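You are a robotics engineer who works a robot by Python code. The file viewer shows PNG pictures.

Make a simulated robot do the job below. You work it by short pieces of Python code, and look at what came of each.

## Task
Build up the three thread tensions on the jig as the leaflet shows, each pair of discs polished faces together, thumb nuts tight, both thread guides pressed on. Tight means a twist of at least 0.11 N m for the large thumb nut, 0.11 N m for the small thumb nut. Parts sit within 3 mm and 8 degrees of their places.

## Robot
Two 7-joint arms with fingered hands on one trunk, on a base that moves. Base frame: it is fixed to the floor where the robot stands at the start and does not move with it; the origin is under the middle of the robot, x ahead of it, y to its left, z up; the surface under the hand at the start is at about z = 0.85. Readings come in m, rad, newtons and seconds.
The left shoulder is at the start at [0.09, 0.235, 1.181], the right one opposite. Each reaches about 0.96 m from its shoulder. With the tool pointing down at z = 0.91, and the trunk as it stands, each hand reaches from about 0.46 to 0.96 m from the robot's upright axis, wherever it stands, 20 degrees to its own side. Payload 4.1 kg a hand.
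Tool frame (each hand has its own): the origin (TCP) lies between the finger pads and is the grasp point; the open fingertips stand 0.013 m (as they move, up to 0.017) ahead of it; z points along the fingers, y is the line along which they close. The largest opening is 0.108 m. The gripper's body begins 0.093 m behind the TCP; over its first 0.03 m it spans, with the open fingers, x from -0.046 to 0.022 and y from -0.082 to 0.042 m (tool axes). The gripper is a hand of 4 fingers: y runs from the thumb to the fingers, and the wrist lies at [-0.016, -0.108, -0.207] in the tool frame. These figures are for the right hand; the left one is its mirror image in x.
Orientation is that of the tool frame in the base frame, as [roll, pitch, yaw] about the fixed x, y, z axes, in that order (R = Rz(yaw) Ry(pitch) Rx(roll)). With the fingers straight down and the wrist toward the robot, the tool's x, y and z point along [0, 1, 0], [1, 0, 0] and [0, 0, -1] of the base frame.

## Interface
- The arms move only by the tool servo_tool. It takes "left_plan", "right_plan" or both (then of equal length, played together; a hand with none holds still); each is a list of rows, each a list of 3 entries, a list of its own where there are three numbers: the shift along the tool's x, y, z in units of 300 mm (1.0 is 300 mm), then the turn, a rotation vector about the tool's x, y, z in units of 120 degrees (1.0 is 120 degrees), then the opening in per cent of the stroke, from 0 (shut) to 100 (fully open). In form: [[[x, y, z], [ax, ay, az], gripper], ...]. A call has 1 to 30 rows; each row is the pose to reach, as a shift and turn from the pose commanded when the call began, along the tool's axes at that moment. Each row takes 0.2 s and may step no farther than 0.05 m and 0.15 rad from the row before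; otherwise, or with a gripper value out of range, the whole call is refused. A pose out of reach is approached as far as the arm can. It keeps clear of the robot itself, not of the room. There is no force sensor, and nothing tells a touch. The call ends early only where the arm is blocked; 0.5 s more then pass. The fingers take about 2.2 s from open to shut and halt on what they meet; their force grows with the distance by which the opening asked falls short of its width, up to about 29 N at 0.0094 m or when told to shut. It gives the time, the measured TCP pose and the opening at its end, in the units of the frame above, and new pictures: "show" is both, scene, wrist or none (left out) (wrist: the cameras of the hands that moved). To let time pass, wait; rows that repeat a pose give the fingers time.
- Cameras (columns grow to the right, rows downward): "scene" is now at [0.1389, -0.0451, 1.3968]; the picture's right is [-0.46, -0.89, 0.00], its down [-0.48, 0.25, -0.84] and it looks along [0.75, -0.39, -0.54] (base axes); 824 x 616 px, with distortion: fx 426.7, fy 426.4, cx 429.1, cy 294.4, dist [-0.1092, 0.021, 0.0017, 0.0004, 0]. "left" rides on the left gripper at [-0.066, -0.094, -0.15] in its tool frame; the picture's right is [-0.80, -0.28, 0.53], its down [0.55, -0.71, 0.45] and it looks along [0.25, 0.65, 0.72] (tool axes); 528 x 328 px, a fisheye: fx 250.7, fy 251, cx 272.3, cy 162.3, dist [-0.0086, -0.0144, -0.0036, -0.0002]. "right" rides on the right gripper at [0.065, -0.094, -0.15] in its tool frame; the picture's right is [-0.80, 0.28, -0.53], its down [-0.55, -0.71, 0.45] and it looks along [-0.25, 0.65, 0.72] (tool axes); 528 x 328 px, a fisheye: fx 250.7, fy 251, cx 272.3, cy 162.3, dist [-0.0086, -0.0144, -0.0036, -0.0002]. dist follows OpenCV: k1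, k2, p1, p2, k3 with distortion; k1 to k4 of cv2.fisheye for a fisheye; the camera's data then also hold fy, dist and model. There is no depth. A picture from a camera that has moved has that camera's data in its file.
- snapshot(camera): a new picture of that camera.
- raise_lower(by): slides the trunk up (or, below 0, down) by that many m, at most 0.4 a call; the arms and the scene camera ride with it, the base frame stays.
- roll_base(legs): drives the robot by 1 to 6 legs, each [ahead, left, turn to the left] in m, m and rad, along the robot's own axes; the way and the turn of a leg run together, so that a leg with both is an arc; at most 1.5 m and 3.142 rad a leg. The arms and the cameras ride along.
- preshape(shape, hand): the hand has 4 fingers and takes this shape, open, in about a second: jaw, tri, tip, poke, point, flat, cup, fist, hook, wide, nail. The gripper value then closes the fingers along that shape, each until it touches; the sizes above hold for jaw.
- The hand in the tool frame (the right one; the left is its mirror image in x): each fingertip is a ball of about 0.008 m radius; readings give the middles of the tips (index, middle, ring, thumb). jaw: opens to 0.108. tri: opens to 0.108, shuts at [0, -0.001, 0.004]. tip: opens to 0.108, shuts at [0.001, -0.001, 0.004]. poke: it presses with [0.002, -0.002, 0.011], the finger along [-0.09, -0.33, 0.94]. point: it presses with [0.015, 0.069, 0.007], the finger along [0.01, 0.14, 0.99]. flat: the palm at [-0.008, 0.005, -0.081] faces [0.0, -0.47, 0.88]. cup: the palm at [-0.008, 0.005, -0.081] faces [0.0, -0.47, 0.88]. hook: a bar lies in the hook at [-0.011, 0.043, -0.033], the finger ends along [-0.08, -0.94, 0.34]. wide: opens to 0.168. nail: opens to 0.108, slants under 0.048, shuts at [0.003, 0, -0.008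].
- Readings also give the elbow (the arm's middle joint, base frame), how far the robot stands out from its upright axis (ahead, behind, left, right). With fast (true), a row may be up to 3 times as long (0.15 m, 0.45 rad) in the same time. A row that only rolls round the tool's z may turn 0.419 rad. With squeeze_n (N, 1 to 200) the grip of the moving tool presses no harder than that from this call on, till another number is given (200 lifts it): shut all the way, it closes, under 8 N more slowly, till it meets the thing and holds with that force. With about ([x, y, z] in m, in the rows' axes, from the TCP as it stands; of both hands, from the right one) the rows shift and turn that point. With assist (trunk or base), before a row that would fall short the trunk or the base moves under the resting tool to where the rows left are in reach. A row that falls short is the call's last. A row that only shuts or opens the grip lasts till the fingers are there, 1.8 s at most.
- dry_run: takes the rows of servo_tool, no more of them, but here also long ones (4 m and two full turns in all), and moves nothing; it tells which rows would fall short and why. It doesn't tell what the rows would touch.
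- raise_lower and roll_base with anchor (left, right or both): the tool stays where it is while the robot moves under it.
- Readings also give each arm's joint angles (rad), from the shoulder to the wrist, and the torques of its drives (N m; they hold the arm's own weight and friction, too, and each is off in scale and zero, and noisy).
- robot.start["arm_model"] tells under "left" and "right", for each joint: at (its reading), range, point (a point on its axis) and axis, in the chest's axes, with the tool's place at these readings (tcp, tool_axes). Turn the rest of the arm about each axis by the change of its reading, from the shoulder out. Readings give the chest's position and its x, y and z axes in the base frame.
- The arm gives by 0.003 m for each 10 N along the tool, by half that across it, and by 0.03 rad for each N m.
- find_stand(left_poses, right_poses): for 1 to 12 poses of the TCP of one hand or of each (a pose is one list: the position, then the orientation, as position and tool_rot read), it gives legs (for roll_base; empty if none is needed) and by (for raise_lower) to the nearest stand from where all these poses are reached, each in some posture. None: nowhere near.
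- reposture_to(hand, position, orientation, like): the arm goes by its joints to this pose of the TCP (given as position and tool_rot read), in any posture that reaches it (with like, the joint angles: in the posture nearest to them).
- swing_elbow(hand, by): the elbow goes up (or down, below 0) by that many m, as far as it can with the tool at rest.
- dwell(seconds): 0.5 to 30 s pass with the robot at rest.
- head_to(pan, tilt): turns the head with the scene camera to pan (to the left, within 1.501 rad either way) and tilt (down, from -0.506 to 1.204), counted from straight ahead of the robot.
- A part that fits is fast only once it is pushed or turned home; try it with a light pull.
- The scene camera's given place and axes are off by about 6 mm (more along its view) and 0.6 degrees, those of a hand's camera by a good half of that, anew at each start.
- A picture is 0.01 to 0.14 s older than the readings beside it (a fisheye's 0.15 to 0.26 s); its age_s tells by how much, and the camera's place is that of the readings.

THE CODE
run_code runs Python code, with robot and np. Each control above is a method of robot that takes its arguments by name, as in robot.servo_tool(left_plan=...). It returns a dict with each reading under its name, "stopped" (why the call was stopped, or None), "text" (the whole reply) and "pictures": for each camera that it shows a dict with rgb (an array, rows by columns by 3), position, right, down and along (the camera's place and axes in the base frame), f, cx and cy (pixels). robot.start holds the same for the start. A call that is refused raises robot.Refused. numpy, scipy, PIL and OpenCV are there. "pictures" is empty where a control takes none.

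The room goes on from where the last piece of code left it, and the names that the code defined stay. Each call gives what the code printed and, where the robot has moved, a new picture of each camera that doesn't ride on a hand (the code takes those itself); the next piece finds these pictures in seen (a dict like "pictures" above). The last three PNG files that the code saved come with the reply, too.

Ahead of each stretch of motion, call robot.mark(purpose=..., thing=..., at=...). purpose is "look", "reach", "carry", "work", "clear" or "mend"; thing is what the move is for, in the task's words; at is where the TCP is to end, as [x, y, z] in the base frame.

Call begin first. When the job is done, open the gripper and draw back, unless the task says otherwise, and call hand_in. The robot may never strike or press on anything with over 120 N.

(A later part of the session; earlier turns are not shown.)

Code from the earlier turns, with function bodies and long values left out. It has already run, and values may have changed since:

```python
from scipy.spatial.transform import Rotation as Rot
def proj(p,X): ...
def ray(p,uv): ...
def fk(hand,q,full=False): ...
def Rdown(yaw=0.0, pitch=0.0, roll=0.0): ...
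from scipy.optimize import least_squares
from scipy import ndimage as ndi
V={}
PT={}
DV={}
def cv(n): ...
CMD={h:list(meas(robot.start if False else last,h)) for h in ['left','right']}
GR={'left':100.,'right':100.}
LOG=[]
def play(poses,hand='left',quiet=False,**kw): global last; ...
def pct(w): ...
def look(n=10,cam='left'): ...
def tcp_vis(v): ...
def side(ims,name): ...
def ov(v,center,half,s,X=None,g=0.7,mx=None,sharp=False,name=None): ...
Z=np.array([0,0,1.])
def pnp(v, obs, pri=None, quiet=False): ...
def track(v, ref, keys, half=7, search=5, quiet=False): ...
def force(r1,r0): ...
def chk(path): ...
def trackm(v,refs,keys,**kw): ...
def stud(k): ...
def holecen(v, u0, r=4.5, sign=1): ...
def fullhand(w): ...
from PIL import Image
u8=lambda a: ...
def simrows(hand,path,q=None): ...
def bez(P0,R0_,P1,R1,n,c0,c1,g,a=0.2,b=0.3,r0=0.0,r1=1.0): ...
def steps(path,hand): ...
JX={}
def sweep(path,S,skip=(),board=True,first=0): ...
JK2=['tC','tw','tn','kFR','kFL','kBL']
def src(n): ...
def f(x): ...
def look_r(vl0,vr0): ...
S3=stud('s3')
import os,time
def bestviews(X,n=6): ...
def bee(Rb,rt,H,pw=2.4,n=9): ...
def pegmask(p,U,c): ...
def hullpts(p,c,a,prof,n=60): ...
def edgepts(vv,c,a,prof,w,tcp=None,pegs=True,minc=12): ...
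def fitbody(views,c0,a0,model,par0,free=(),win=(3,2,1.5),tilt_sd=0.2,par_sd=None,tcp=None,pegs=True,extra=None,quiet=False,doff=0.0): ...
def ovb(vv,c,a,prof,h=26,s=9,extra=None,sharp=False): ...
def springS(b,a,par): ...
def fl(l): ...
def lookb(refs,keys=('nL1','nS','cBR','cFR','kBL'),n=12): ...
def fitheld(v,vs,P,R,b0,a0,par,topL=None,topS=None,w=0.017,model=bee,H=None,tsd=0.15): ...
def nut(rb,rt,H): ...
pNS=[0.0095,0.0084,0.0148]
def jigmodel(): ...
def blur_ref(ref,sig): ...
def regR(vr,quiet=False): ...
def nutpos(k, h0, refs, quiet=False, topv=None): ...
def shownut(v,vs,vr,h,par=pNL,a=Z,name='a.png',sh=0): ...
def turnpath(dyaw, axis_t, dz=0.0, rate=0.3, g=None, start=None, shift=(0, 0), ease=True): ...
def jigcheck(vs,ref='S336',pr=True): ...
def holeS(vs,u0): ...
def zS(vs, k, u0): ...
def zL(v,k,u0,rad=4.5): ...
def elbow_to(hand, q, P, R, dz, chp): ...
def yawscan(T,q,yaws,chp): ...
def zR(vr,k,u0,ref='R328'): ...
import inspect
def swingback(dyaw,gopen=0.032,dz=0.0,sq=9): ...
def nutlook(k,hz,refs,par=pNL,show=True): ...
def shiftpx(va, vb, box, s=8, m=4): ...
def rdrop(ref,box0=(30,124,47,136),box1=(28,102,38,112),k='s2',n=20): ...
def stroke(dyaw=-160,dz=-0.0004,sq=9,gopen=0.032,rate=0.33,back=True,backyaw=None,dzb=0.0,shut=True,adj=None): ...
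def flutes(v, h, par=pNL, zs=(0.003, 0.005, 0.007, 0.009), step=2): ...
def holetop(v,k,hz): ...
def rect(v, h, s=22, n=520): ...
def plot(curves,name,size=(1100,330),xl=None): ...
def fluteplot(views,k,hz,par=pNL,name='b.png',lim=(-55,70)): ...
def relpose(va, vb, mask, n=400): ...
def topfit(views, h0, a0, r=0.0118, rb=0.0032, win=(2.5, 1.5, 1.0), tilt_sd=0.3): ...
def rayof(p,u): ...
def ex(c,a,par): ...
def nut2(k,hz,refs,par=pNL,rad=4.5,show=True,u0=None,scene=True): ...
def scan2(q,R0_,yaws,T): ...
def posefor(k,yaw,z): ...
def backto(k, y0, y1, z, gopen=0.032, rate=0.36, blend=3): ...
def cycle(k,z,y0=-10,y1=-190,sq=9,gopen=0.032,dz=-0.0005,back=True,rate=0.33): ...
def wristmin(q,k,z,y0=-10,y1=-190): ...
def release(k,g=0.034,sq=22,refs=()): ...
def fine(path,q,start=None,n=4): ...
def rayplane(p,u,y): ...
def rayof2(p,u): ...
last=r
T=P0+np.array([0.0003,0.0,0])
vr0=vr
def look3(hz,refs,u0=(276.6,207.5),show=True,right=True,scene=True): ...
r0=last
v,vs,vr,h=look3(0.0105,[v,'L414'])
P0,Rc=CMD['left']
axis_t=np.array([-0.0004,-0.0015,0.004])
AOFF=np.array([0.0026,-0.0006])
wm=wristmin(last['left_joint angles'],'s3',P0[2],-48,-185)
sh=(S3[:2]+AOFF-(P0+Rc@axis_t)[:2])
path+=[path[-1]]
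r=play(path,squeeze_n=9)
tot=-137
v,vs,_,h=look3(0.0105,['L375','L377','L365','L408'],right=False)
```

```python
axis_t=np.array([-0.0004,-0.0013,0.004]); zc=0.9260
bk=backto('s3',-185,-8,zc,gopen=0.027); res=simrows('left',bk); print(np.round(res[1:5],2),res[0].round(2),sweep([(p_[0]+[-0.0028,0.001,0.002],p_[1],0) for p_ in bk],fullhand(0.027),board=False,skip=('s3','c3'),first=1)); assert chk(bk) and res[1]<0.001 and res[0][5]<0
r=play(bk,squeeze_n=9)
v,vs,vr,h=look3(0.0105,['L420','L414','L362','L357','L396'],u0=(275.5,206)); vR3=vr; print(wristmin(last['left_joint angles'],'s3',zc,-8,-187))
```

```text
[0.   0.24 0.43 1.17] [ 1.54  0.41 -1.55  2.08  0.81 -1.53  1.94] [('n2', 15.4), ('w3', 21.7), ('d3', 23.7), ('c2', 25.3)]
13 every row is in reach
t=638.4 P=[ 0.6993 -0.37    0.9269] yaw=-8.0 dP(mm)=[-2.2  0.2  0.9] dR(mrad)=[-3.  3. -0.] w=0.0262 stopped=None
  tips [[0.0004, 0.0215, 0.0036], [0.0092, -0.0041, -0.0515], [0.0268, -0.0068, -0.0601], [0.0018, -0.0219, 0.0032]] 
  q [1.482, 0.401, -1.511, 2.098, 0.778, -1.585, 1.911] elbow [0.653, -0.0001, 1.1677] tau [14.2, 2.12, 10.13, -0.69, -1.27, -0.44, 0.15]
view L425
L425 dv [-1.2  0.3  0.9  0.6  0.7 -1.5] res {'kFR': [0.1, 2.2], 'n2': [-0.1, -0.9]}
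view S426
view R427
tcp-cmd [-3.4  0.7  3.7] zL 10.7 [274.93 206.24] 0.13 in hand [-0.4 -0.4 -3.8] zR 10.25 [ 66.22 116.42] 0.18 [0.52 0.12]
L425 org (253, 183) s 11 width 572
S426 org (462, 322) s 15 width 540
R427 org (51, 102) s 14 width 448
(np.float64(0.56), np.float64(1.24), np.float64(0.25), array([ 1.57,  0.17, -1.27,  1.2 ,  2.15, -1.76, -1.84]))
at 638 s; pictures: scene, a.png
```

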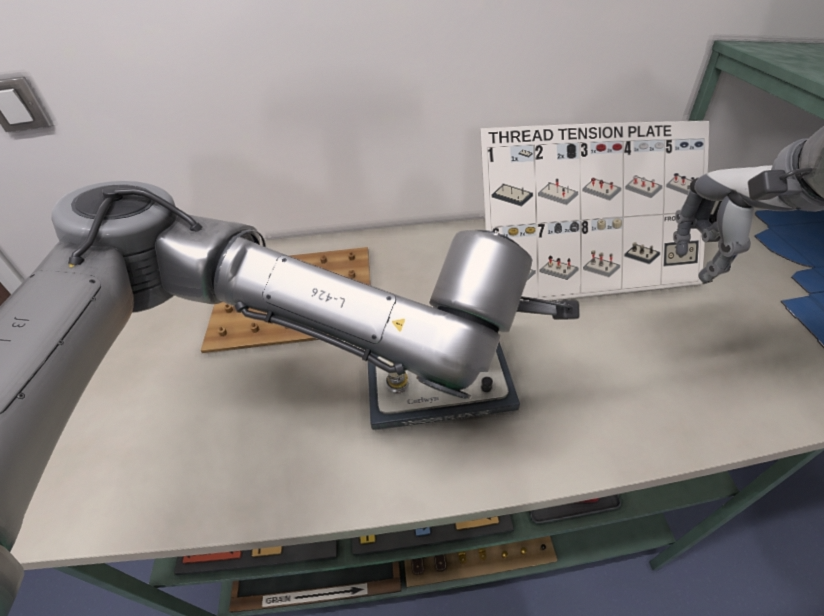

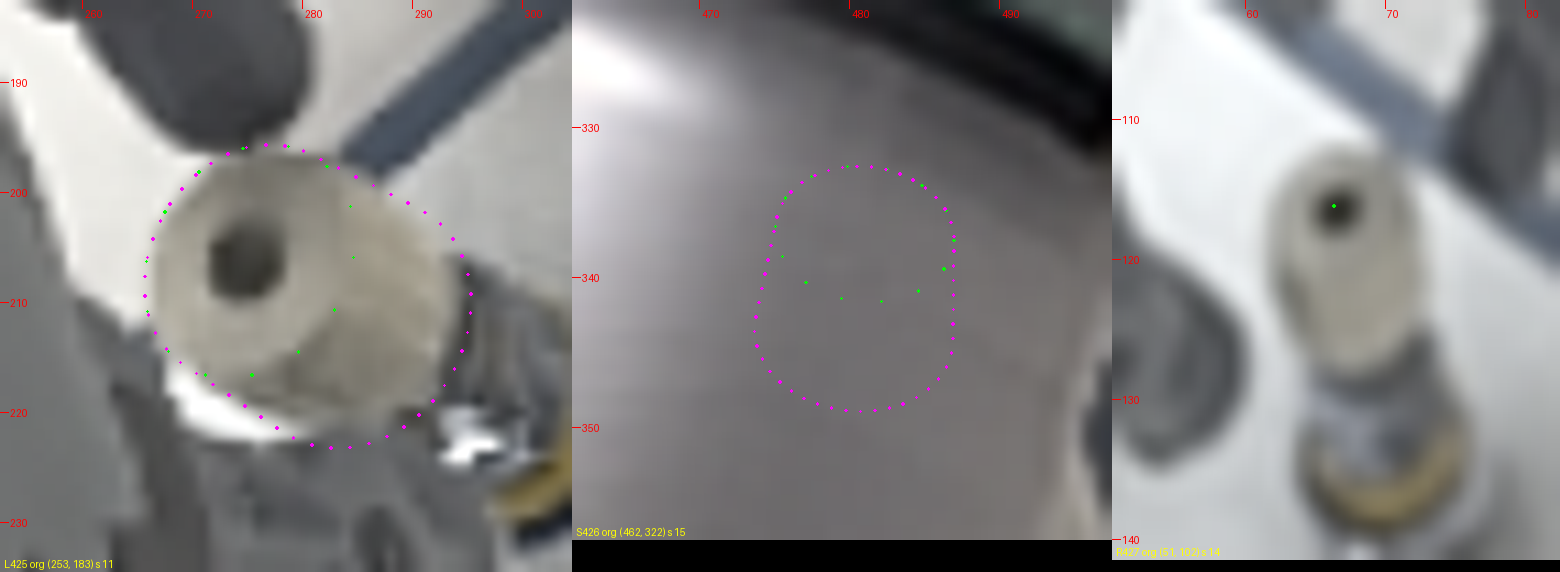

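```python
DROP3=[(tot,0.0)]
def cyc3(n,sq=9):
    global zc,tot
    for i in range(n):
        wm=wristmin(last['left_joint angles'],'s3',zc,-8,-187)
        if wm[0]<0.42: print('elbow high',wm); break
        r1,e=cycle('s3',zc,-8,-187,sq=sq,gopen=0.027); zc-=0.0005; tot-=179
        vr,d,qa,qb=rdrop(vR3,(62,131,77,142),(61,112,72,122),'s3'); DROP3.append((tot,round(d,2))); print(DROP3[-4:],qa,qb,'expected',round((-tot-137)/360,2))
        if r1['stopped'] or last['stopped'] or e[2]>0.008 or d<(-tot-137)/360-0.45: break
cyc3(3)
v,vs,vr,h=look3(0.009,['L425','L420','L414'],u0=(275.5,206))
```

```text
end t 642.3 w 0.0127 dP [-2.4  0.9  0.2] dR [-3.  3.  2.] tau [16.83, 2.95, 9.12, -0.79, 0.09, -0.37, 0.2] tips [-0.0012, 0.0122, 0.0044] [-0.0003, -0.0143, 0.003] elbow 1.1768
   back: elbow 1.1611 q [1.471, 0.401, -1.503, 2.101, 0.773, -1.597, 1.909] None
view R428
[(-137, 0.0), (-316, 0.37)] 0.991 0.995 expected 0.5
end t 650.0 w 0.013 dP [-1.4 -0.2 -0.2] dR [-6.  4. -0.] tau [16.3, 4.43, 8.68, -0.41, 0.17, -0.25, 0.07] tips [-0.0007, 0.0126, 0.0038] [-0.0008, -0.0145, 0.0029] elbow 1.182
   back: elbow 1.1577 q [1.457, 0.394, -1.504, 2.094, 0.757, -1.6, 1.902] None
view R429
[(-137, 0.0), (-316, 0.37), (-495, 1.01)] 0.99 0.984 expected 0.99
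end t 657.6 w 0.0127 dP [-1.9 -0.7  0.5] dR [-11.   9.   5.] tau [17.53, 1.96, 10.43, -0.6, 0.44, 0.03, 0.07] tips [-0.0011, 0.0111, 0.0044] [-0.0009, -0.0154, 0.0027] elbow 1.1776
   back: elbow 1.1558 q [1.457, 0.398, -1.499, 2.098, 0.759, -1.597, 1.901] None
view R430
[(-137, 0.0), (-316, 0.37), (-495, 1.01), (-674, 1.38)] 0.99 0.979 expected 1.49
view L431
L431 dv [ -0.6   1.6   1.4   0.6   0.5 -17.1] res {'kFR': [0.1, 0.2], 'kBL': [0.1, -0.3], 'p2t': [0.0, 0.8], 'n2': [-0.2, -0.6]}
view S432
view R433
tcp-cmd [-2.2  0.4  3.3] zL 9.7 [274.77 207.1 ] 0.09 in hand [-0.3 -1.7 -4.7] zR 8.7 [ 66.28 117.18] 0.19 [0.42 0.17]
L431 org (253, 184) s 11 width 572
S432 org (462, 323) s 15 width 540
R433 org (51, 102) s 14 width 448
at 662 s; pictures: scene, a.png
```

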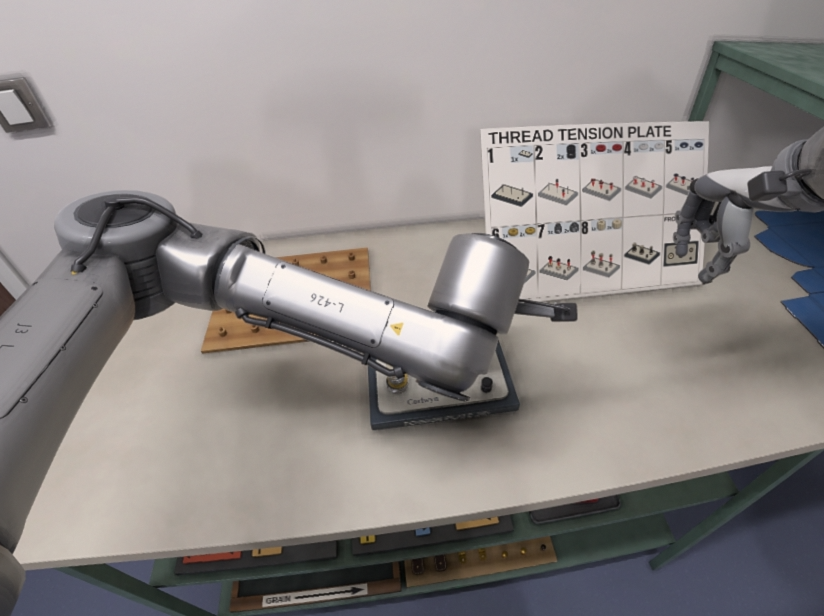

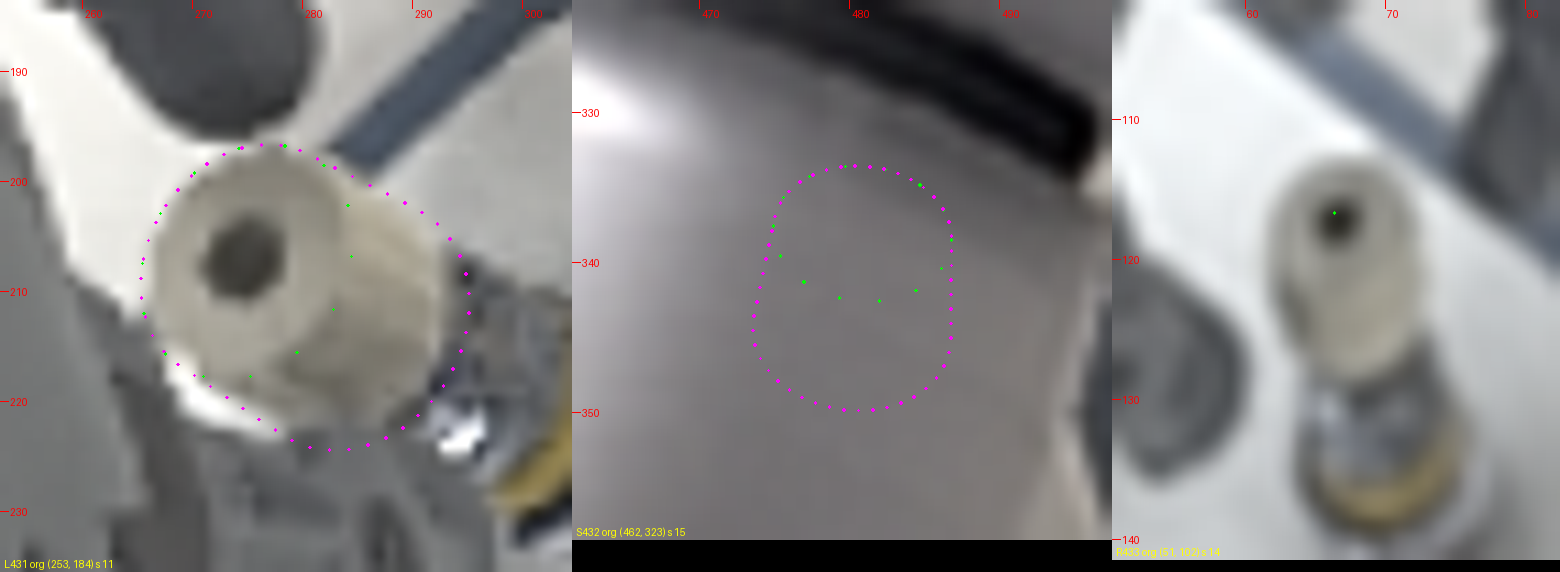

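```python
cyc3(4)
v,vs,vr,h=look3(0.007,['L431','L425','L420','L414'],u0=(275,206.5))
```

```text
end t 665.2 w 0.0125 dP [-2.  -0.5 -1.1] dR [-7.  3. -1.] tau [16.99, 3.06, 9.38, -0.28, 0.24, -0.01, 0.12] tips [-0.0006, 0.0126, 0.004] [0.0, -0.0157, 0.0023] elbow 1.1785
   back: elbow 1.1546 q [1.442, 0.396, -1.494, 2.096, 0.747, -1.604, 1.89] None
view R434
[(-316, 0.37), (-495, 1.01), (-674, 1.38), (-853, 2.21)] 0.994 0.98 expected 1.99
end t 673.0 w 0.0122 dP [-1.8  1.5  1.2] dR [-4.  5.  1.] tau [16.88, 4.39, 9.2, -0.55, -0.09, 0.19, 0.09] tips [-0.0012, 0.0128, 0.0043] [0.0001, -0.0157, 0.0023] elbow 1.1763
   back: elbow 1.1514 q [1.438, 0.393, -1.485, 2.096, 0.749, -1.616, 1.892] None
view R435
[(-495, 1.01), (-674, 1.38), (-853, 2.21), (-1032, 2.53)] 0.984 0.972 expected 2.49
end t 680.7 w 0.0139 dP [-2.3  1.   0.3] dR [-5.  3.  1.] tau [16.11, 2.49, 7.99, -0.93, 0.27, -0.24, 0.23] tips [-0.0007, 0.0125, 0.0036] [-0.0007, -0.0159, 0.0036] elbow 1.1752
   back: elbow 1.1574 q [1.459, 0.396, -1.497, 2.096, 0.764, -1.604, 1.897] None
view R436
[(-674, 1.38), (-853, 2.21), (-1032, 2.53), (-1211, 3.48)] 0.985 0.96 expected 2.98
end t 688.5 w 0.0127 dP [-1.7  0.8  0.8] dR [-4.  5.  3.] tau [17.06, 3.77, 8.69, -0.6, 0.03, -0.6, 0.17] tips [-0.0003, 0.0115, 0.0041] [-0.0001, -0.0162, 0.0027] elbow 1.1756
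   back: elbow 1.1534 q [1.438, 0.391, -1.497, 2.091, 0.742, -1.609, 1.895] None
view R437
[(-853, 2.21), (-1032, 2.53), (-1211, 3.48), (-1390, 3.92)] 0.99 0.958 expected 3.48
view L438
L438 dv [ 0.1 -0.1  2.   0.2  0.4  0. ] res {'kFR': [0.1, -0.1], 'kBL': [-0.2, 0.2], 'p2t': [-0.1, 0.3], 'p1t': [0.8, -0.1], 'n2': [-0.1, -0.3]}
view S439
view R440
tcp-cmd [-2.4  0.3  3.4] zL 8.0 [274.48 206.79] 0.31 in hand [-0.2 -1.5 -4.9] zR 6.6 [ 66.57 118.11] 0.22 [0.52 0.27]
L438 org (253, 184) s 11 width 572
S439 org (462, 325) s 15 width 540
R440 org (51, 102) s 14 width 448
at 692 s; pictures: scene, a.png
```

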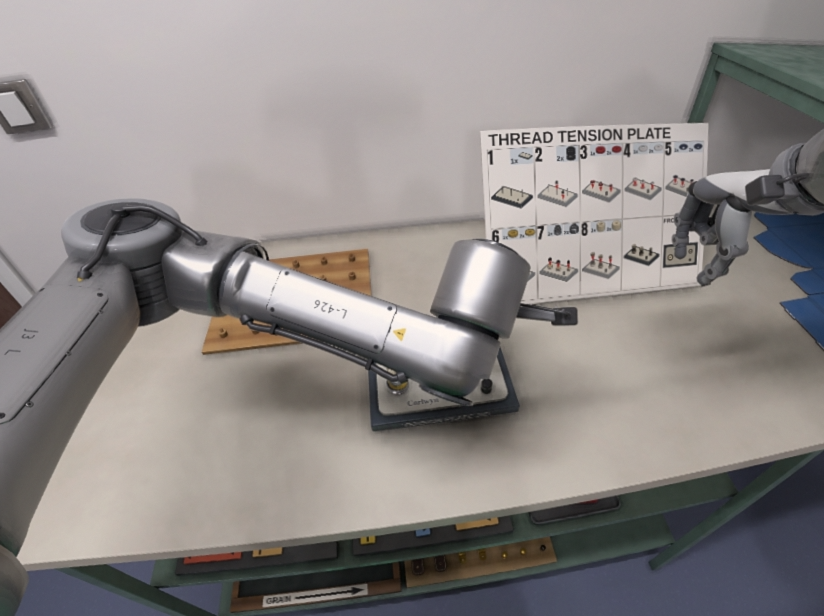

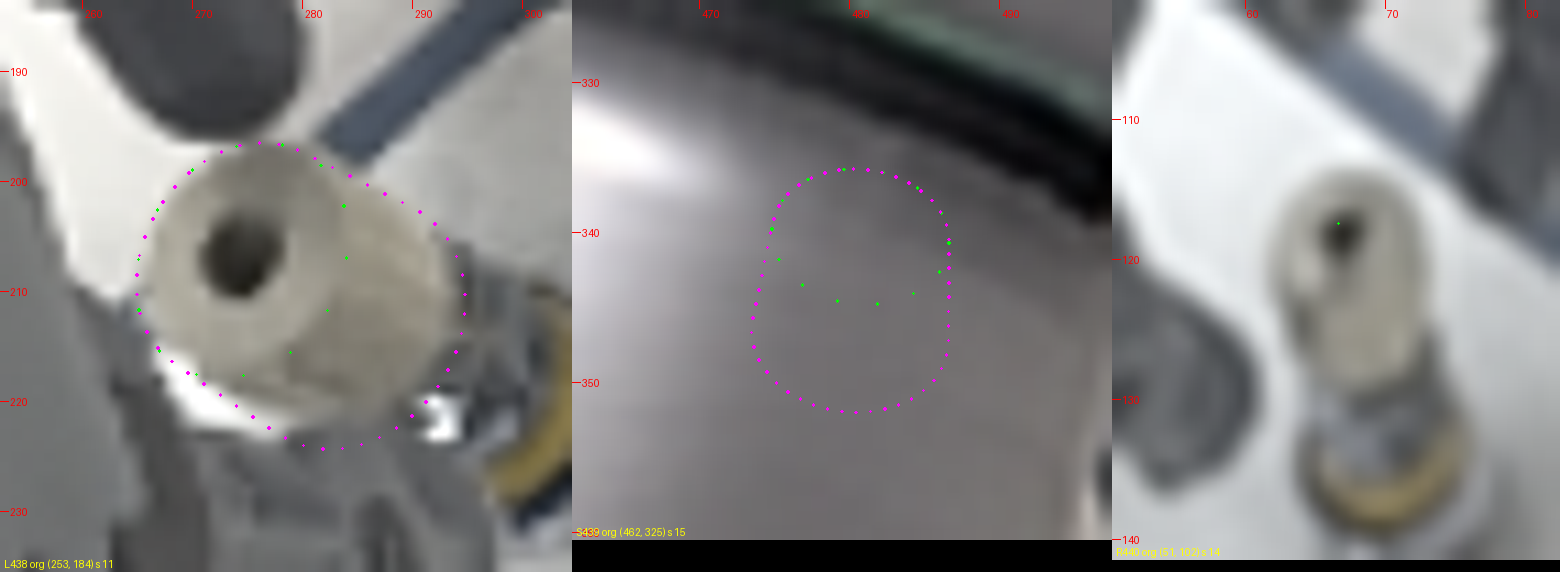

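```python
P0,Rc=CMD['left']
ys=np.r_[-np.cumsum([6,13,17,17,17,17,17,17,15,13,11,8,6,4])]
fw=[(P0,Rc,0)]+[(*posefor('s3',-8+y_,zc+0.0003+0.0005*y_/180),0) for y_ in ys]; fw+=[fw[-1]]
res=simrows('left',fw); print(np.round(res[1:5],2),res[0].round(2)); assert chk(fw) and res[1]<0.001 and res[0][5]<0
robot.mark(purpose='work',thing='tighten the small thumb nut on the right stud',at=fw[-1][0].tolist())
r=play(fw,squeeze_n=24); tot+=ys[-1]
def lookf(ref,keys=None):
    v=look(15); o=trackm(v,list(ref),keys or ['kFR','kFL','kBL','p2t','p1t'])
    for k in ('n1','n2'):
        u=proj(cv(v),PT[k])[0]
        if 12<u[0]<516 and 12<u[1]<316:
            I=ndi.gaussian_filter(V[v]['rgb'].mean(2).astype(float),1.6); x0,y0=np.round(u).astype(int); W=I[y0-4:y0+5,x0-4:x0+5]; j,i=np.unravel_index(W.argmin(),W.shape)
            if W.min()<0.8*np.median(I[y0-7:y0+8,x0-7:x0+8]): o[k]=holecen(v,(x0-4+i,y0-4+j),3.8,-1)[0]
    pnp(v,o,pri=np.r_[[.002]*3,[.004]*3]); vs=look(6,'scene'); return v,vs
v,vs=lookf(['L423','L375','L377']); jigcheck(vs,'S424'); va=v
side([Image.fromarray(u8(V[v]['rgb'])).resize((1056,656),Image.LANCZOS),ov(v,S3,(26,26),12,np.zeros((0,3))+S3)],'a.png'); time.sleep(0.3)
```

```text
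[0.   0.25 0.25 1.15] [ 1.57  0.16 -1.28  1.2   2.15 -1.76 -1.86]
16 every row is in reach
t=696.8 P=[ 0.6971 -0.3698  0.9231] yaw=174.3 dP(mm)=[-1.7  0.9  0.8] dR(mrad)=[-6.  5.  5.] w=0.0125 stopped=None
  tips [[-0.0012, 0.0118, 0.0044], [0.0085, -0.0027, -0.0628], [0.0271, -0.0037, -0.0705], [0.0006, -0.0147, 0.0033]] 
  q [1.539, 0.175, -1.267, 1.237, 2.126, -1.747, -1.845] elbow [0.6452, -0.0923, 1.1762] tau [15.92, 0.47, 11.07, 1.77, 0.98, 0.8, -0.1]
view L441
L441 dv [ -2.1  -0.8   2.1  -4.5 -14.4  -0.4] res {'kBL': [0.1, 0.4], 'p1t': [-1.0, -0.1], 'kFR': [0.0, 1.3], 'kFL': [2.0, 0.9], 'n1': [-0.4, -1.1], 'n2': [0.1, -1.1]}
view S442
{'FL': (0.375, 1.5, 0.99), 'FR': (-0.25, 1.625, 0.99), 'BR': (0.25, 3.75, 0.85), 'g2': (-0.125, 1.75, 1.0), 'text': (0.125, 1.75, 0.95), 'leaf': (1.375, 6.0, 0.86), 'leaf2': (-0.625, 2.25, 0.99), 'boardFL': (0.875, 1.625, 0.99)}
L441 org (252, 181) s 12 width 624
at 697 s; pictures: scene, a.png
```

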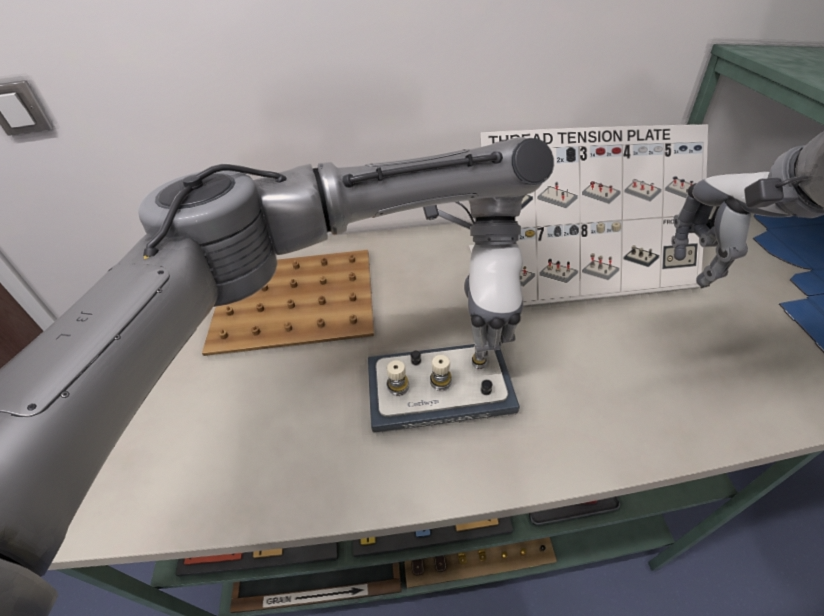

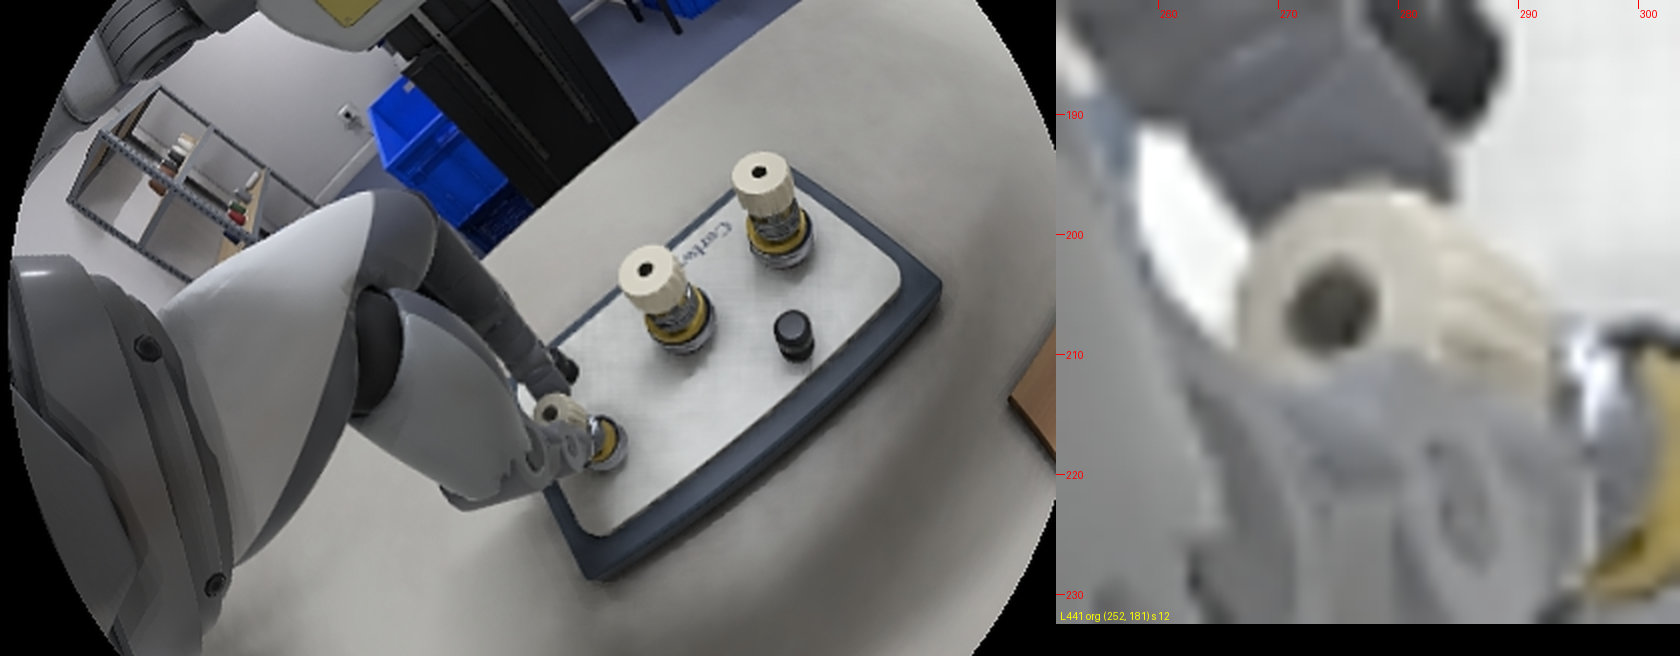

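```python
path=turnpath(-11,axis_t,rate=0.07,g=0,ease=False); path+=[path[-1]]; res=simrows('left',path); print(np.round(res[1:5],2)); assert chk(path)
r=play(path,squeeze_n=24); tot-=11
v,vs=lookf([va]); jigcheck(vs,'S442'); vb=v
def fluteplot2(views,name='b.png'):
    # in the hand's frame only: independent of the jig fix
    A=[]
    for k_ in views:
        dv=DV[k_].copy(); DV[k_]=np.zeros(6); Pk,Rk=tcp_vis(k_); p=cv(k_); u_,_=holecen(k_,(274.6,206.3),4.2,-1); dk=Rk.T@rayof(p,u_); ck=Rk.T@(p['position']-Pk); h=Pk+Rk@(ck+dk*(-0.0047-ck[2])/dk[2])
        th,f,c_=flutes(k_,h,pNS,zs=(0.003,0.005,0.007,0.009,0.011),step=1); t_=(th-c_+180)%360-180; o=np.argsort(t_); t_=t_[o]; f=f[o]; f=f-ndi.gaussian_filter1d(f,12); m=(t_>-20)&(t_<85); A.append((t_[m],f[m])); DV[k_]=dv; print(k_,u_.round(2),round(c_,1))
    plot(A,name,(1100,400)).save(name); time.sleep(0.3)
fluteplot2([va,vb])
def crop(k_,box,s): return Image.fromarray(u8(V[k_]['rgb'][box[1]:box[3],box[0]:box[2]])).resize(((box[2]-box[0])*s,(box[3]-box[1])*s),Image.BICUBIC)
side([crop(k_,(258,186,302,226),14) for k_ in (va,vb)],'a.png'); time.sleep(0.3)
```

```text
[0.   0.14 0.14 1.17]
4 every row is in reach
t=698.1 P=[ 0.697  -0.3703  0.9232] yaw=163.5 dP(mm)=[-1.8  0.2  0.9] dR(mrad)=[-8. -0. 10.] w=0.0126 stopped=None
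  tips [[-0.0012, 0.0118, 0.0044], [0.0085, -0.0027, -0.0628], [0.0271, -0.0037, -0.0705], [0.0006, -0.0147, 0.0033]] 
  q [1.6, 0.14, -1.346, 1.206, 2.15, -1.785, -2.025] elbow [0.6414, -0.1096, 1.1932] tau [16.37, 0.6, 9.96, 0.67, 0.9, -0.02, -0.19]
view L443
L443 dv [ 1.6 -0.7  0.6 -5.  -0.4 -3. ] res {'kBL': [0.0, 0.2], 'p1t': [0.0, 1.5], 'n1': [-0.3, -0.2], 'n2': [0.2, -0.5]}
view S444
{'FL': (0.125, 0.375, 1.0), 'FR': (0.125, 0.25, 1.0), 'BR': (-1.625, 0.875, 0.5), 'g2': (0.125, 0.375, 1.0), 'text': (0.0, 0.375, 0.93), 'leaf': (6.0, -3.25, 0.47), 'leaf2': (0.125, 0.25, 1.0), 'boardFL': (0.25, 0.25, 0.99)}
L441 [274.49 206.51] 28.1
L443 [274.93 206.15] 17.7
at 698 s; pictures: scene, b.png, a.png
```

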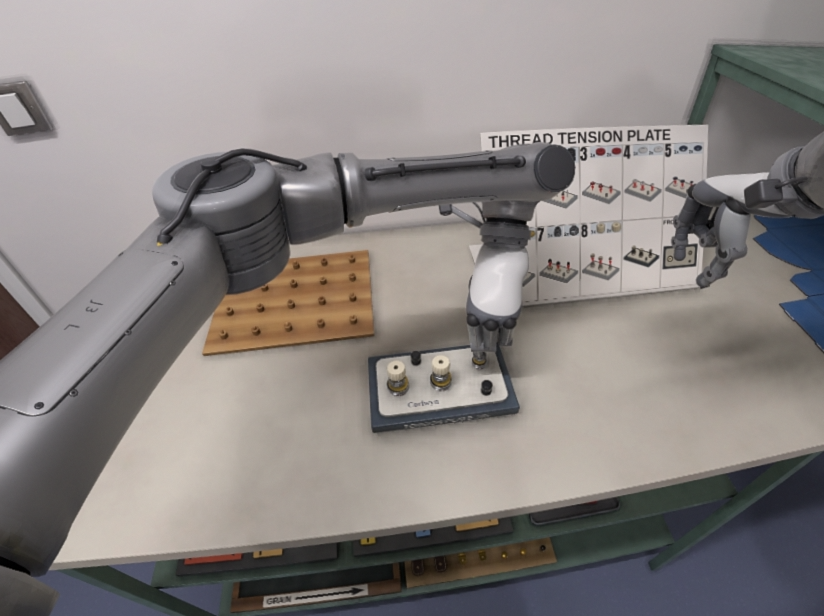

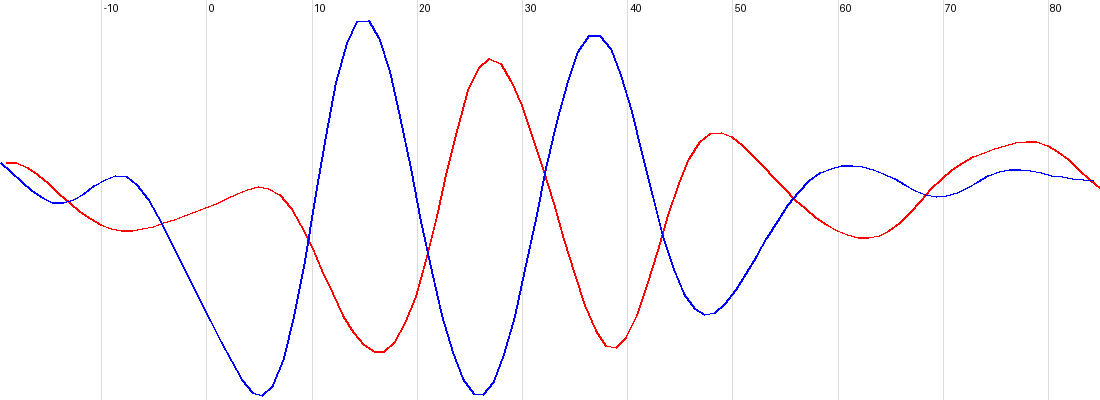

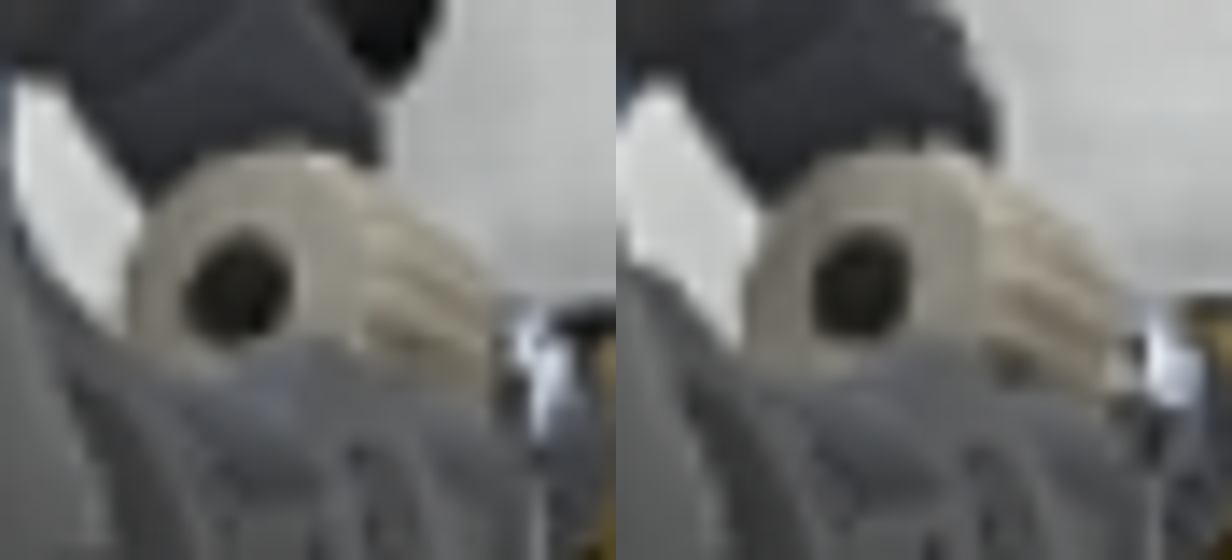

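```python
rl=last; P0,Rc=CMD['left']
robot.mark(purpose='clear',thing='let go of the tightened small thumb nut',at=P0.tolist())
r=play([(P0,Rc,pct(0.030))]*2,squeeze_n=24); v,vs=lookf([vb]); vc3=v
print('dtau',(np.array(r['left_joint torques'])-np.array(rl['left_joint torques'])).round(2))
def springback(va,vb):
    # hand motion between two pictures: far things give the turn, the jig's plate gives the shift
    pa=cv(va); mask=np.zeros(V[va]['rgb'].shape[:2],np.uint8); mask[5:85,45:430]=255; mask[5:300,305:470]=255; mask[5:60,30:235]=0
    a,b=relpose(va,vb,mask); K_=np.array([[pa['f'],0,pa['cx']],[0,pa.get('fy',pa['f']),pa['cy']],[0,0,1]])
    X=[]
    for u in a:
        d=rayof2(pa,u) if True else None
        d=ray(pa,u) if 'ray' in globals() else d
        t=(0.8775-pa['position'][2])/d[2] if d[2]<-0.05 else 9; Q=pa['position']+d*t
        if not (0.62<Q[0]<0.76 and -0.42<Q[1]<-0.19): t=min(2.5,(0-pa['position'][2])/d[2] if d[2]<-0.05 else 2.5) if Q[0]<0.53 else (0.85-pa['position'][2])/d[2]
        X.append(pa['position']+d*t)
    X=np.array(X); Pa,Ra=tcp_vis(va)
    def f(x):
        Q=Rot.from_rotvec(x[3:]).as_matrix(); return (proj(pa,(X-Pa-x[:3])@Q+Pa)-b).ravel()/0.15
    s=least_squares(f,np.zeros(6),x_scale=.001,loss='cauchy'); sd=np.sqrt(np.diag(np.linalg.inv(s.jac.T@s.jac)))
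    print(va,vb,len(a),'turn (base, mrad)',(s.x[3:]*1000).round(1),'shift (tool, mm)',(Ra.T@s.x[:3]*1000).round(2),'sd',(sd*1000).round(2),'med res',np.median(np.abs(s.fun*0.15)).round(2)); return s.x
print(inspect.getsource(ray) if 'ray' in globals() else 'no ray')
```

```text
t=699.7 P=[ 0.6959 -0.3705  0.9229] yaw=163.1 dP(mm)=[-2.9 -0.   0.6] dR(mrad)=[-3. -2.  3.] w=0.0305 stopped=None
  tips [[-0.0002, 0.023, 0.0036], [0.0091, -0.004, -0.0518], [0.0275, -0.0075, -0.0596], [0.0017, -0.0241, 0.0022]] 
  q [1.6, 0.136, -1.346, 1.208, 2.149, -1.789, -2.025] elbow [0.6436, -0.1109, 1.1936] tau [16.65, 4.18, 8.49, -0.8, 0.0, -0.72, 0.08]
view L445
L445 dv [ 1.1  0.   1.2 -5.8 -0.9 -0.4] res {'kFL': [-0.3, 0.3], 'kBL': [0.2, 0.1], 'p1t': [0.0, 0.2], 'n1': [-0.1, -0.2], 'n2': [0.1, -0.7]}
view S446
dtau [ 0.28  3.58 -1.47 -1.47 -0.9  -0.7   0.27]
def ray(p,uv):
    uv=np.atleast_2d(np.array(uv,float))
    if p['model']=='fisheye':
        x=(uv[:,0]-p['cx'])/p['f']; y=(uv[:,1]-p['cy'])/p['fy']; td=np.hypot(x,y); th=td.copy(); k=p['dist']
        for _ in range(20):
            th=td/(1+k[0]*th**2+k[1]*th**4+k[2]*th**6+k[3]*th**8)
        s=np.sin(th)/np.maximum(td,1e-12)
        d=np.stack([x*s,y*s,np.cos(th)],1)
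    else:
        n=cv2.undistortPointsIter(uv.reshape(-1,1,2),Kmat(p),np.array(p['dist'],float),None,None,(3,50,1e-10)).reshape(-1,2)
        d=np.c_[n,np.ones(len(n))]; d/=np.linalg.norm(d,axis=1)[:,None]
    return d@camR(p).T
at 700 s; pictures: scene
```

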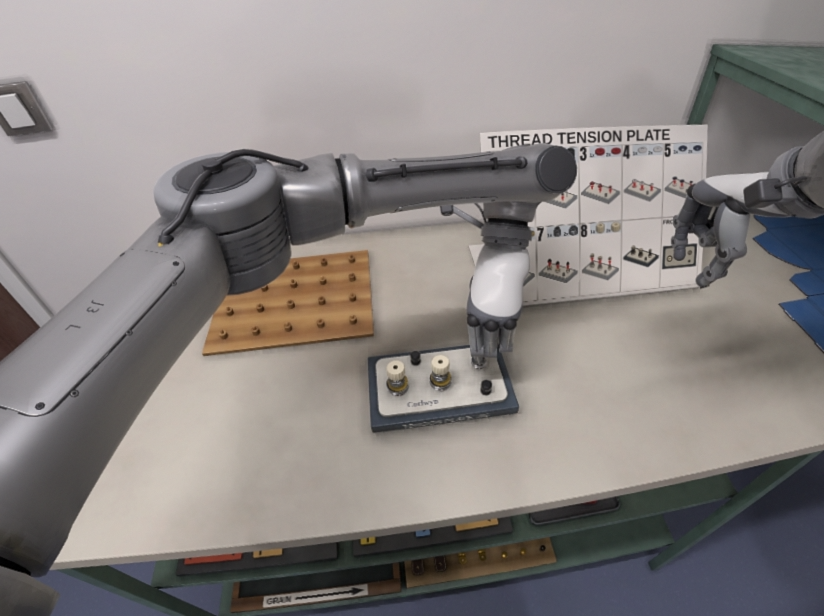

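```python
def springback(va,vb):
    pa=cv(va); mask=np.zeros(V[va]['rgb'].shape[:2],np.uint8); mask[5:80,60:430]=255; mask[5:300,310:470]=255; mask[0:50,20:240]=0
    a,b=relpose(va,vb,mask); D=ray(pa,a); X=[]
    for d in D:
        o=pa['position']; t=(0.885-o[2])/d[2] if d[2]<-0.05 else 9; Q=o+d*t
        if not (0.60<Q[0]<0.77 and -0.43<Q[1]<-0.18): t=min(2.5,-o[2]/d[2] if d[2]<-0.05 else 2.5) if Q[0]<0.53 else (0.85-o[2])/d[2]
        X.append(o+d*t)
    X=np.array(X); Pa,Ra=tcp_vis(va)
    def f(x):
        Q=Rot.from_rotvec(x[3:]).as_matrix(); return (proj(pa,(X-Pa-x[:3])@Q+Pa)-b).ravel()/0.15
    s=least_squares(f,np.zeros(6),x_scale=.001,loss='cauchy'); sd=np.sqrt(np.diag(np.linalg.inv(s.jac.T@s.jac)))
    print(va,vb,len(a),'turn (base, mrad)',(s.x[3:]*1000).round(1),'shift (tool, mm)',(Ra.T@s.x[:3]*1000).round(2),'sd',(sd*1000).round(2),'med res',np.median(np.abs(s.fun*0.15)).round(2)); return s.x
for a_,b_ in (('L369','L371'),('L375','L377'),('L406','L408'),('L443','L445')): springback(a_,b_)
def wrench(rl,rf):
    q=rl['left_joint angles']; p,Rr,pts,axs=fk('left',q,True); J=np.r_[np.cross(axs,p-pts).T,axs.T]
    dt=np.array(rl['left_joint torques'])-np.mean([x['left_joint torques'] for x in rf],0); w=np.array([.5,.9,.9,.6,.16,.45,.06])
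    A=np.r_[J.T/w[:,None],np.diag([1/15,1/15,1/6,1/0.05,1/0.05,1/2.])]; b=np.r_[dt/w,np.zeros(6)]; x=np.linalg.lstsq(A,b,rcond=None)[0]; sd=np.sqrt(np.diag(np.linalg.inv(A.T@A)))
    return 'F on nut',x[:3].round(1),'Mz',x[5].round(3),'+-',sd[5].round(3)
byt={l[4]['time_s']:l[4] for l in LOG if l[0]=='left'}
print('s2 16N',wrench(byt[519.0],[byt[520.7]])); print('s2 22N',wrench(byt[526.1],[byt[527.8]]))
free1=[byt[t] for t in (557.0,564.6,572.0,579.7,587.6,595.3)]
print('s1',wrench(byt[613.9],free1),wrench(byt[612.6],free1),wrench(byt[615.2],[byt[616.9]]))
free3=[byt[t] for t in (642.3,650.0,657.6,665.2,673.0,680.7,688.5)]
print('s3',wrench(byt[698.1],[byt[699.7]]),wrench(byt[696.8],free3),wrench(byt[698.1],free3))
print('free runs',[wrench(x,free3)[3] for x in free3], wrench(byt[699.7],free3))
```

```text
L369 L371 91 turn (base, mrad) [ 1.9 -0.2 -4.4] shift (tool, mm) [ 0.25  0.59 -0.14] sd [0.1  0.05 0.2  0.65 0.27 0.2 ] med res 0.16
L375 L377 125 turn (base, mrad) [ 1.2 -0.3 -7.8] shift (tool, mm) [ 0.17  0.69 -0.24] sd [0.07 0.04 0.14 0.51 0.21 0.21] med res 0.15
L406 L408 46 turn (base, mrad) [  2.4  -5.  -11.4] shift (tool, mm) [-3.69  0.49  0.14] sd [0.1  0.07 0.31 0.6  0.26 0.23] med res 0.15
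L443 L445 122 turn (base, mrad) [ 3.7 -4.6 -8.6] shift (tool, mm) [ 1.3   0.98 -0.31] sd [0.11 0.07 0.16 0.6  0.3  0.26] med res 0.18
s2 16N ('F on nut', array([-2.1, -1. , -0.4]), 'Mz', np.float64(-0.099), '+-', np.float64(0.106))
s2 22N ('F on nut', array([-2.7,  1.2, -0.1]), 'Mz', np.float64(-0.32), '+-', np.float64(0.106))
s1 ('F on nut', array([-2.7, -0.5,  0.9]), 'Mz', np.float64(-0.218), '+-', np.float64(0.104)) ('F on nut', array([-2.7, -0.5,  1.5]), 'Mz', np.float64(-0.263), '+-', np.float64(0.103)) ('F on nut', array([-0. ,  9.6,  1.7]), 'Mz', np.float64(-0.168), '+-', np.float64(0.104))
s3 ('F on nut', array([-3.2, -4.2, -0.7]), 'Mz', np.float64(-0.135), '+-', np.float64(0.105)) ('F on nut', array([-3.1, -4.3, -1.6]), 'Mz', np.float64(-0.112), '+-', np.float64(0.106)) ('F on nut', array([-2.9, -2.1, -0.7]), 'Mz', np.float64(-0.302), '+-', np.float64(0.105))
free runs [np.float64(0.063), np.float64(-0.125), np.float64(0.001), np.float64(0.005), np.float64(-0.016), np.float64(0.112), np.float64(-0.04)] ('F on nut', array([0.3, 2.1, 0.1]), 'Mz', np.float64(-0.167), '+-', np.float64(0.105))
at 700 s; pictures: none, as the robot has not moved
```

```python
JX['n3']=(S3[:2].copy(),0.0095,0.9300)
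P0,Rc=CMD['left']; Tend=np.array([0.715,-0.15,1.02]); Rend=Rdown(-115)
path=[(P0+[0,0,dz],Rot.from_euler('z',dy,degrees=True).as_matrix()@Rc,GR['left']) for dz,dy in ((0.006,2),(0.020,6))]
pb=bez(path[-1][0],path[-1][1],Tend,Rend,13,np.array([0,0,0.07]),np.array([0,-0.05,0.0]),0,a=0.12,b=0.35,r0=0.0,r1=1.0)
path+=[(p_[0],p_[1],GR['left']+(60-GR['left'])*(i+1)/len(pb)) for i,p_ in enumerate(pb)]; path+=[path[-1]]
res=simrows('left',path); sw=sweep(path,fullhand(0.030),first=1); print(np.round(res[1:5],2),res[0].round(2),sw,steps(path,'left'),sweep(path[2:],fullhand(0.06),first=1))
assert chk(path) and steps(path,'left')[1]<0.15 and res[4]>0.98 and sw[0][1]>2 and res[0][5]<0
robot.mark(purpose='clear',thing='draw back from the finished jig',at=Tend.tolist())
r=play(path)
v=look(25); vs=look(12,'scene'); pnp(vs,track(vs,'S143',JK2,5,3),quiet=True); vr=look(25,'right'); DV[vr]=DV['R328'].copy(); jigcheck(vs,'S143')
cj=np.array([0.68,-0.31,0.90]); N0=np.zeros((0,3))+cj
ov(v,cj,(85,75),8,N0).save('a.png'); ov(vs,cj,(85,55),9,N0,sharp=True).save('b.png'); ov(vr,cj+[0,-0.03,0],(48,55),10,N0,sharp=True).save('c.png'); time.sleep(0.3)
```

```text
[0.   0.2  0.55 1.19] [ 1.6   1.06 -1.37  1.91  2.31 -1.09 -0.99] [('n3', 4.2), ('c3', 9.5), ('s3', 11.3), ('w3', 26.0)] (0.025, 0.132) [('n3', 28.0), ('s3', 37.2), ('c3', 37.9), ('n2', 40.3)]
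16 every row is in reach
t=703.1 P=[ 0.7129 -0.1478  1.0212] yaw=-114.9 dP(mm)=[-2.1  2.2  1.2] dR(mrad)=[ 0. -1.  2.] w=0.0664 stopped=None
  tips [[0.0003, 0.0397, 0.0043], [0.0089, -0.0047, -0.0504], [0.0275, -0.0075, -0.0596], [0.0038, -0.0403, 0.0027]] 
  q [1.592, 1.073, -1.374, 1.937, 2.3, -1.073, -0.983] elbow [0.5646, 0.2163, 1.2843] tau [14.64, 2.84, 10.45, -3.33, -0.05, 0.3, 0.14]
view L447
view S448
view R449
{'FL': (1.0, 2.625, 0.99), 'FR': (-0.625, 3.0, 0.99), 'BR': (-0.375, 3.375, 0.97), 'g2': (-0.375, 3.0, 1.0), 'text': (0.5, 3.0, 0.99), 'leaf': (-0.125, 4.0, 0.97), 'leaf2': (6.0, -6.0, 0.2), 'boardFL': (2.0, 2.875, 0.93)}
Traceback (most recent call last):
  File "code343", line 13, in <module>
    ov(v,cj,(85,75),8,N0).save('a.png'); ov(vs,cj,(85,55),9,N0,sharp=True).save('b.png'); ov(vr,cj+[0,-0.03,0],(48,55),10,N0,sharp=True).save('c.png'); time.sleep(0.3)
    ~~^^^^^^^^^^^^^^^^^^^
  File "code20", line 15, in ov
    im=crop(gam(rgb,g,mx),box,s,None,10); d=ImageDraw.Draw(im)
TypeError: crop() takes 3 positional arguments but 5 were given
at 703 s; pictures: scene
```

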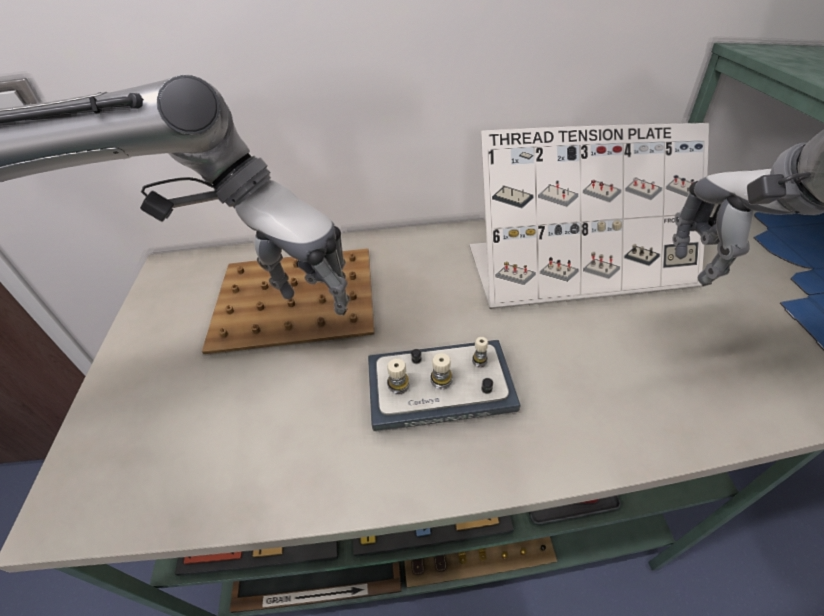

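```python
def zoom(k_,X,h,s,g=0.8):
    u=proj(cv(k_),X)[0]; I=V[k_]['rgb'].astype(float); H_,W_=I.shape[:2]; x0,y0=max(0,int(u[0]-h[0])),max(0,int(u[1]-h[1])); C=I[y0:min(H_,y0+2*h[1]),x0:min(W_,x0+2*h[0])]
    C=255*np.clip(C/np.percentile(C,99.7),0,1)**g
    return Image.fromarray(C.astype(np.uint8)).resize((C.shape[1]*s,C.shape[0]*s),Image.LANCZOS)
zoom(v,cj,(85,75),7).save('a.png'); zoom(vs,cj,(85,55),8).save('b.png'); side([zoom('L445',np.array([0.68,-0.30,0.9]),(95,95),5),zoom(vr,cj+[0,-0.03,0],(48,55),8)],'c.png'); time.sleep(0.3)
for k in ('s1','s2','s3'): print(k,zS(vs,k,proj(cv(vs),stud(k)+[0,0,0.0058])[0]))
```

```text
s1 (np.float64(5.7), array([395.8 , 364.78]), -0.23)
s2 (np.float64(5.9), array([440.91, 359.37]), 0.02)
s3 (np.float64(6.1), array([481.29, 340.7 ]), -0.06)
at 703 s; pictures: a.png, b.png, c.png
```

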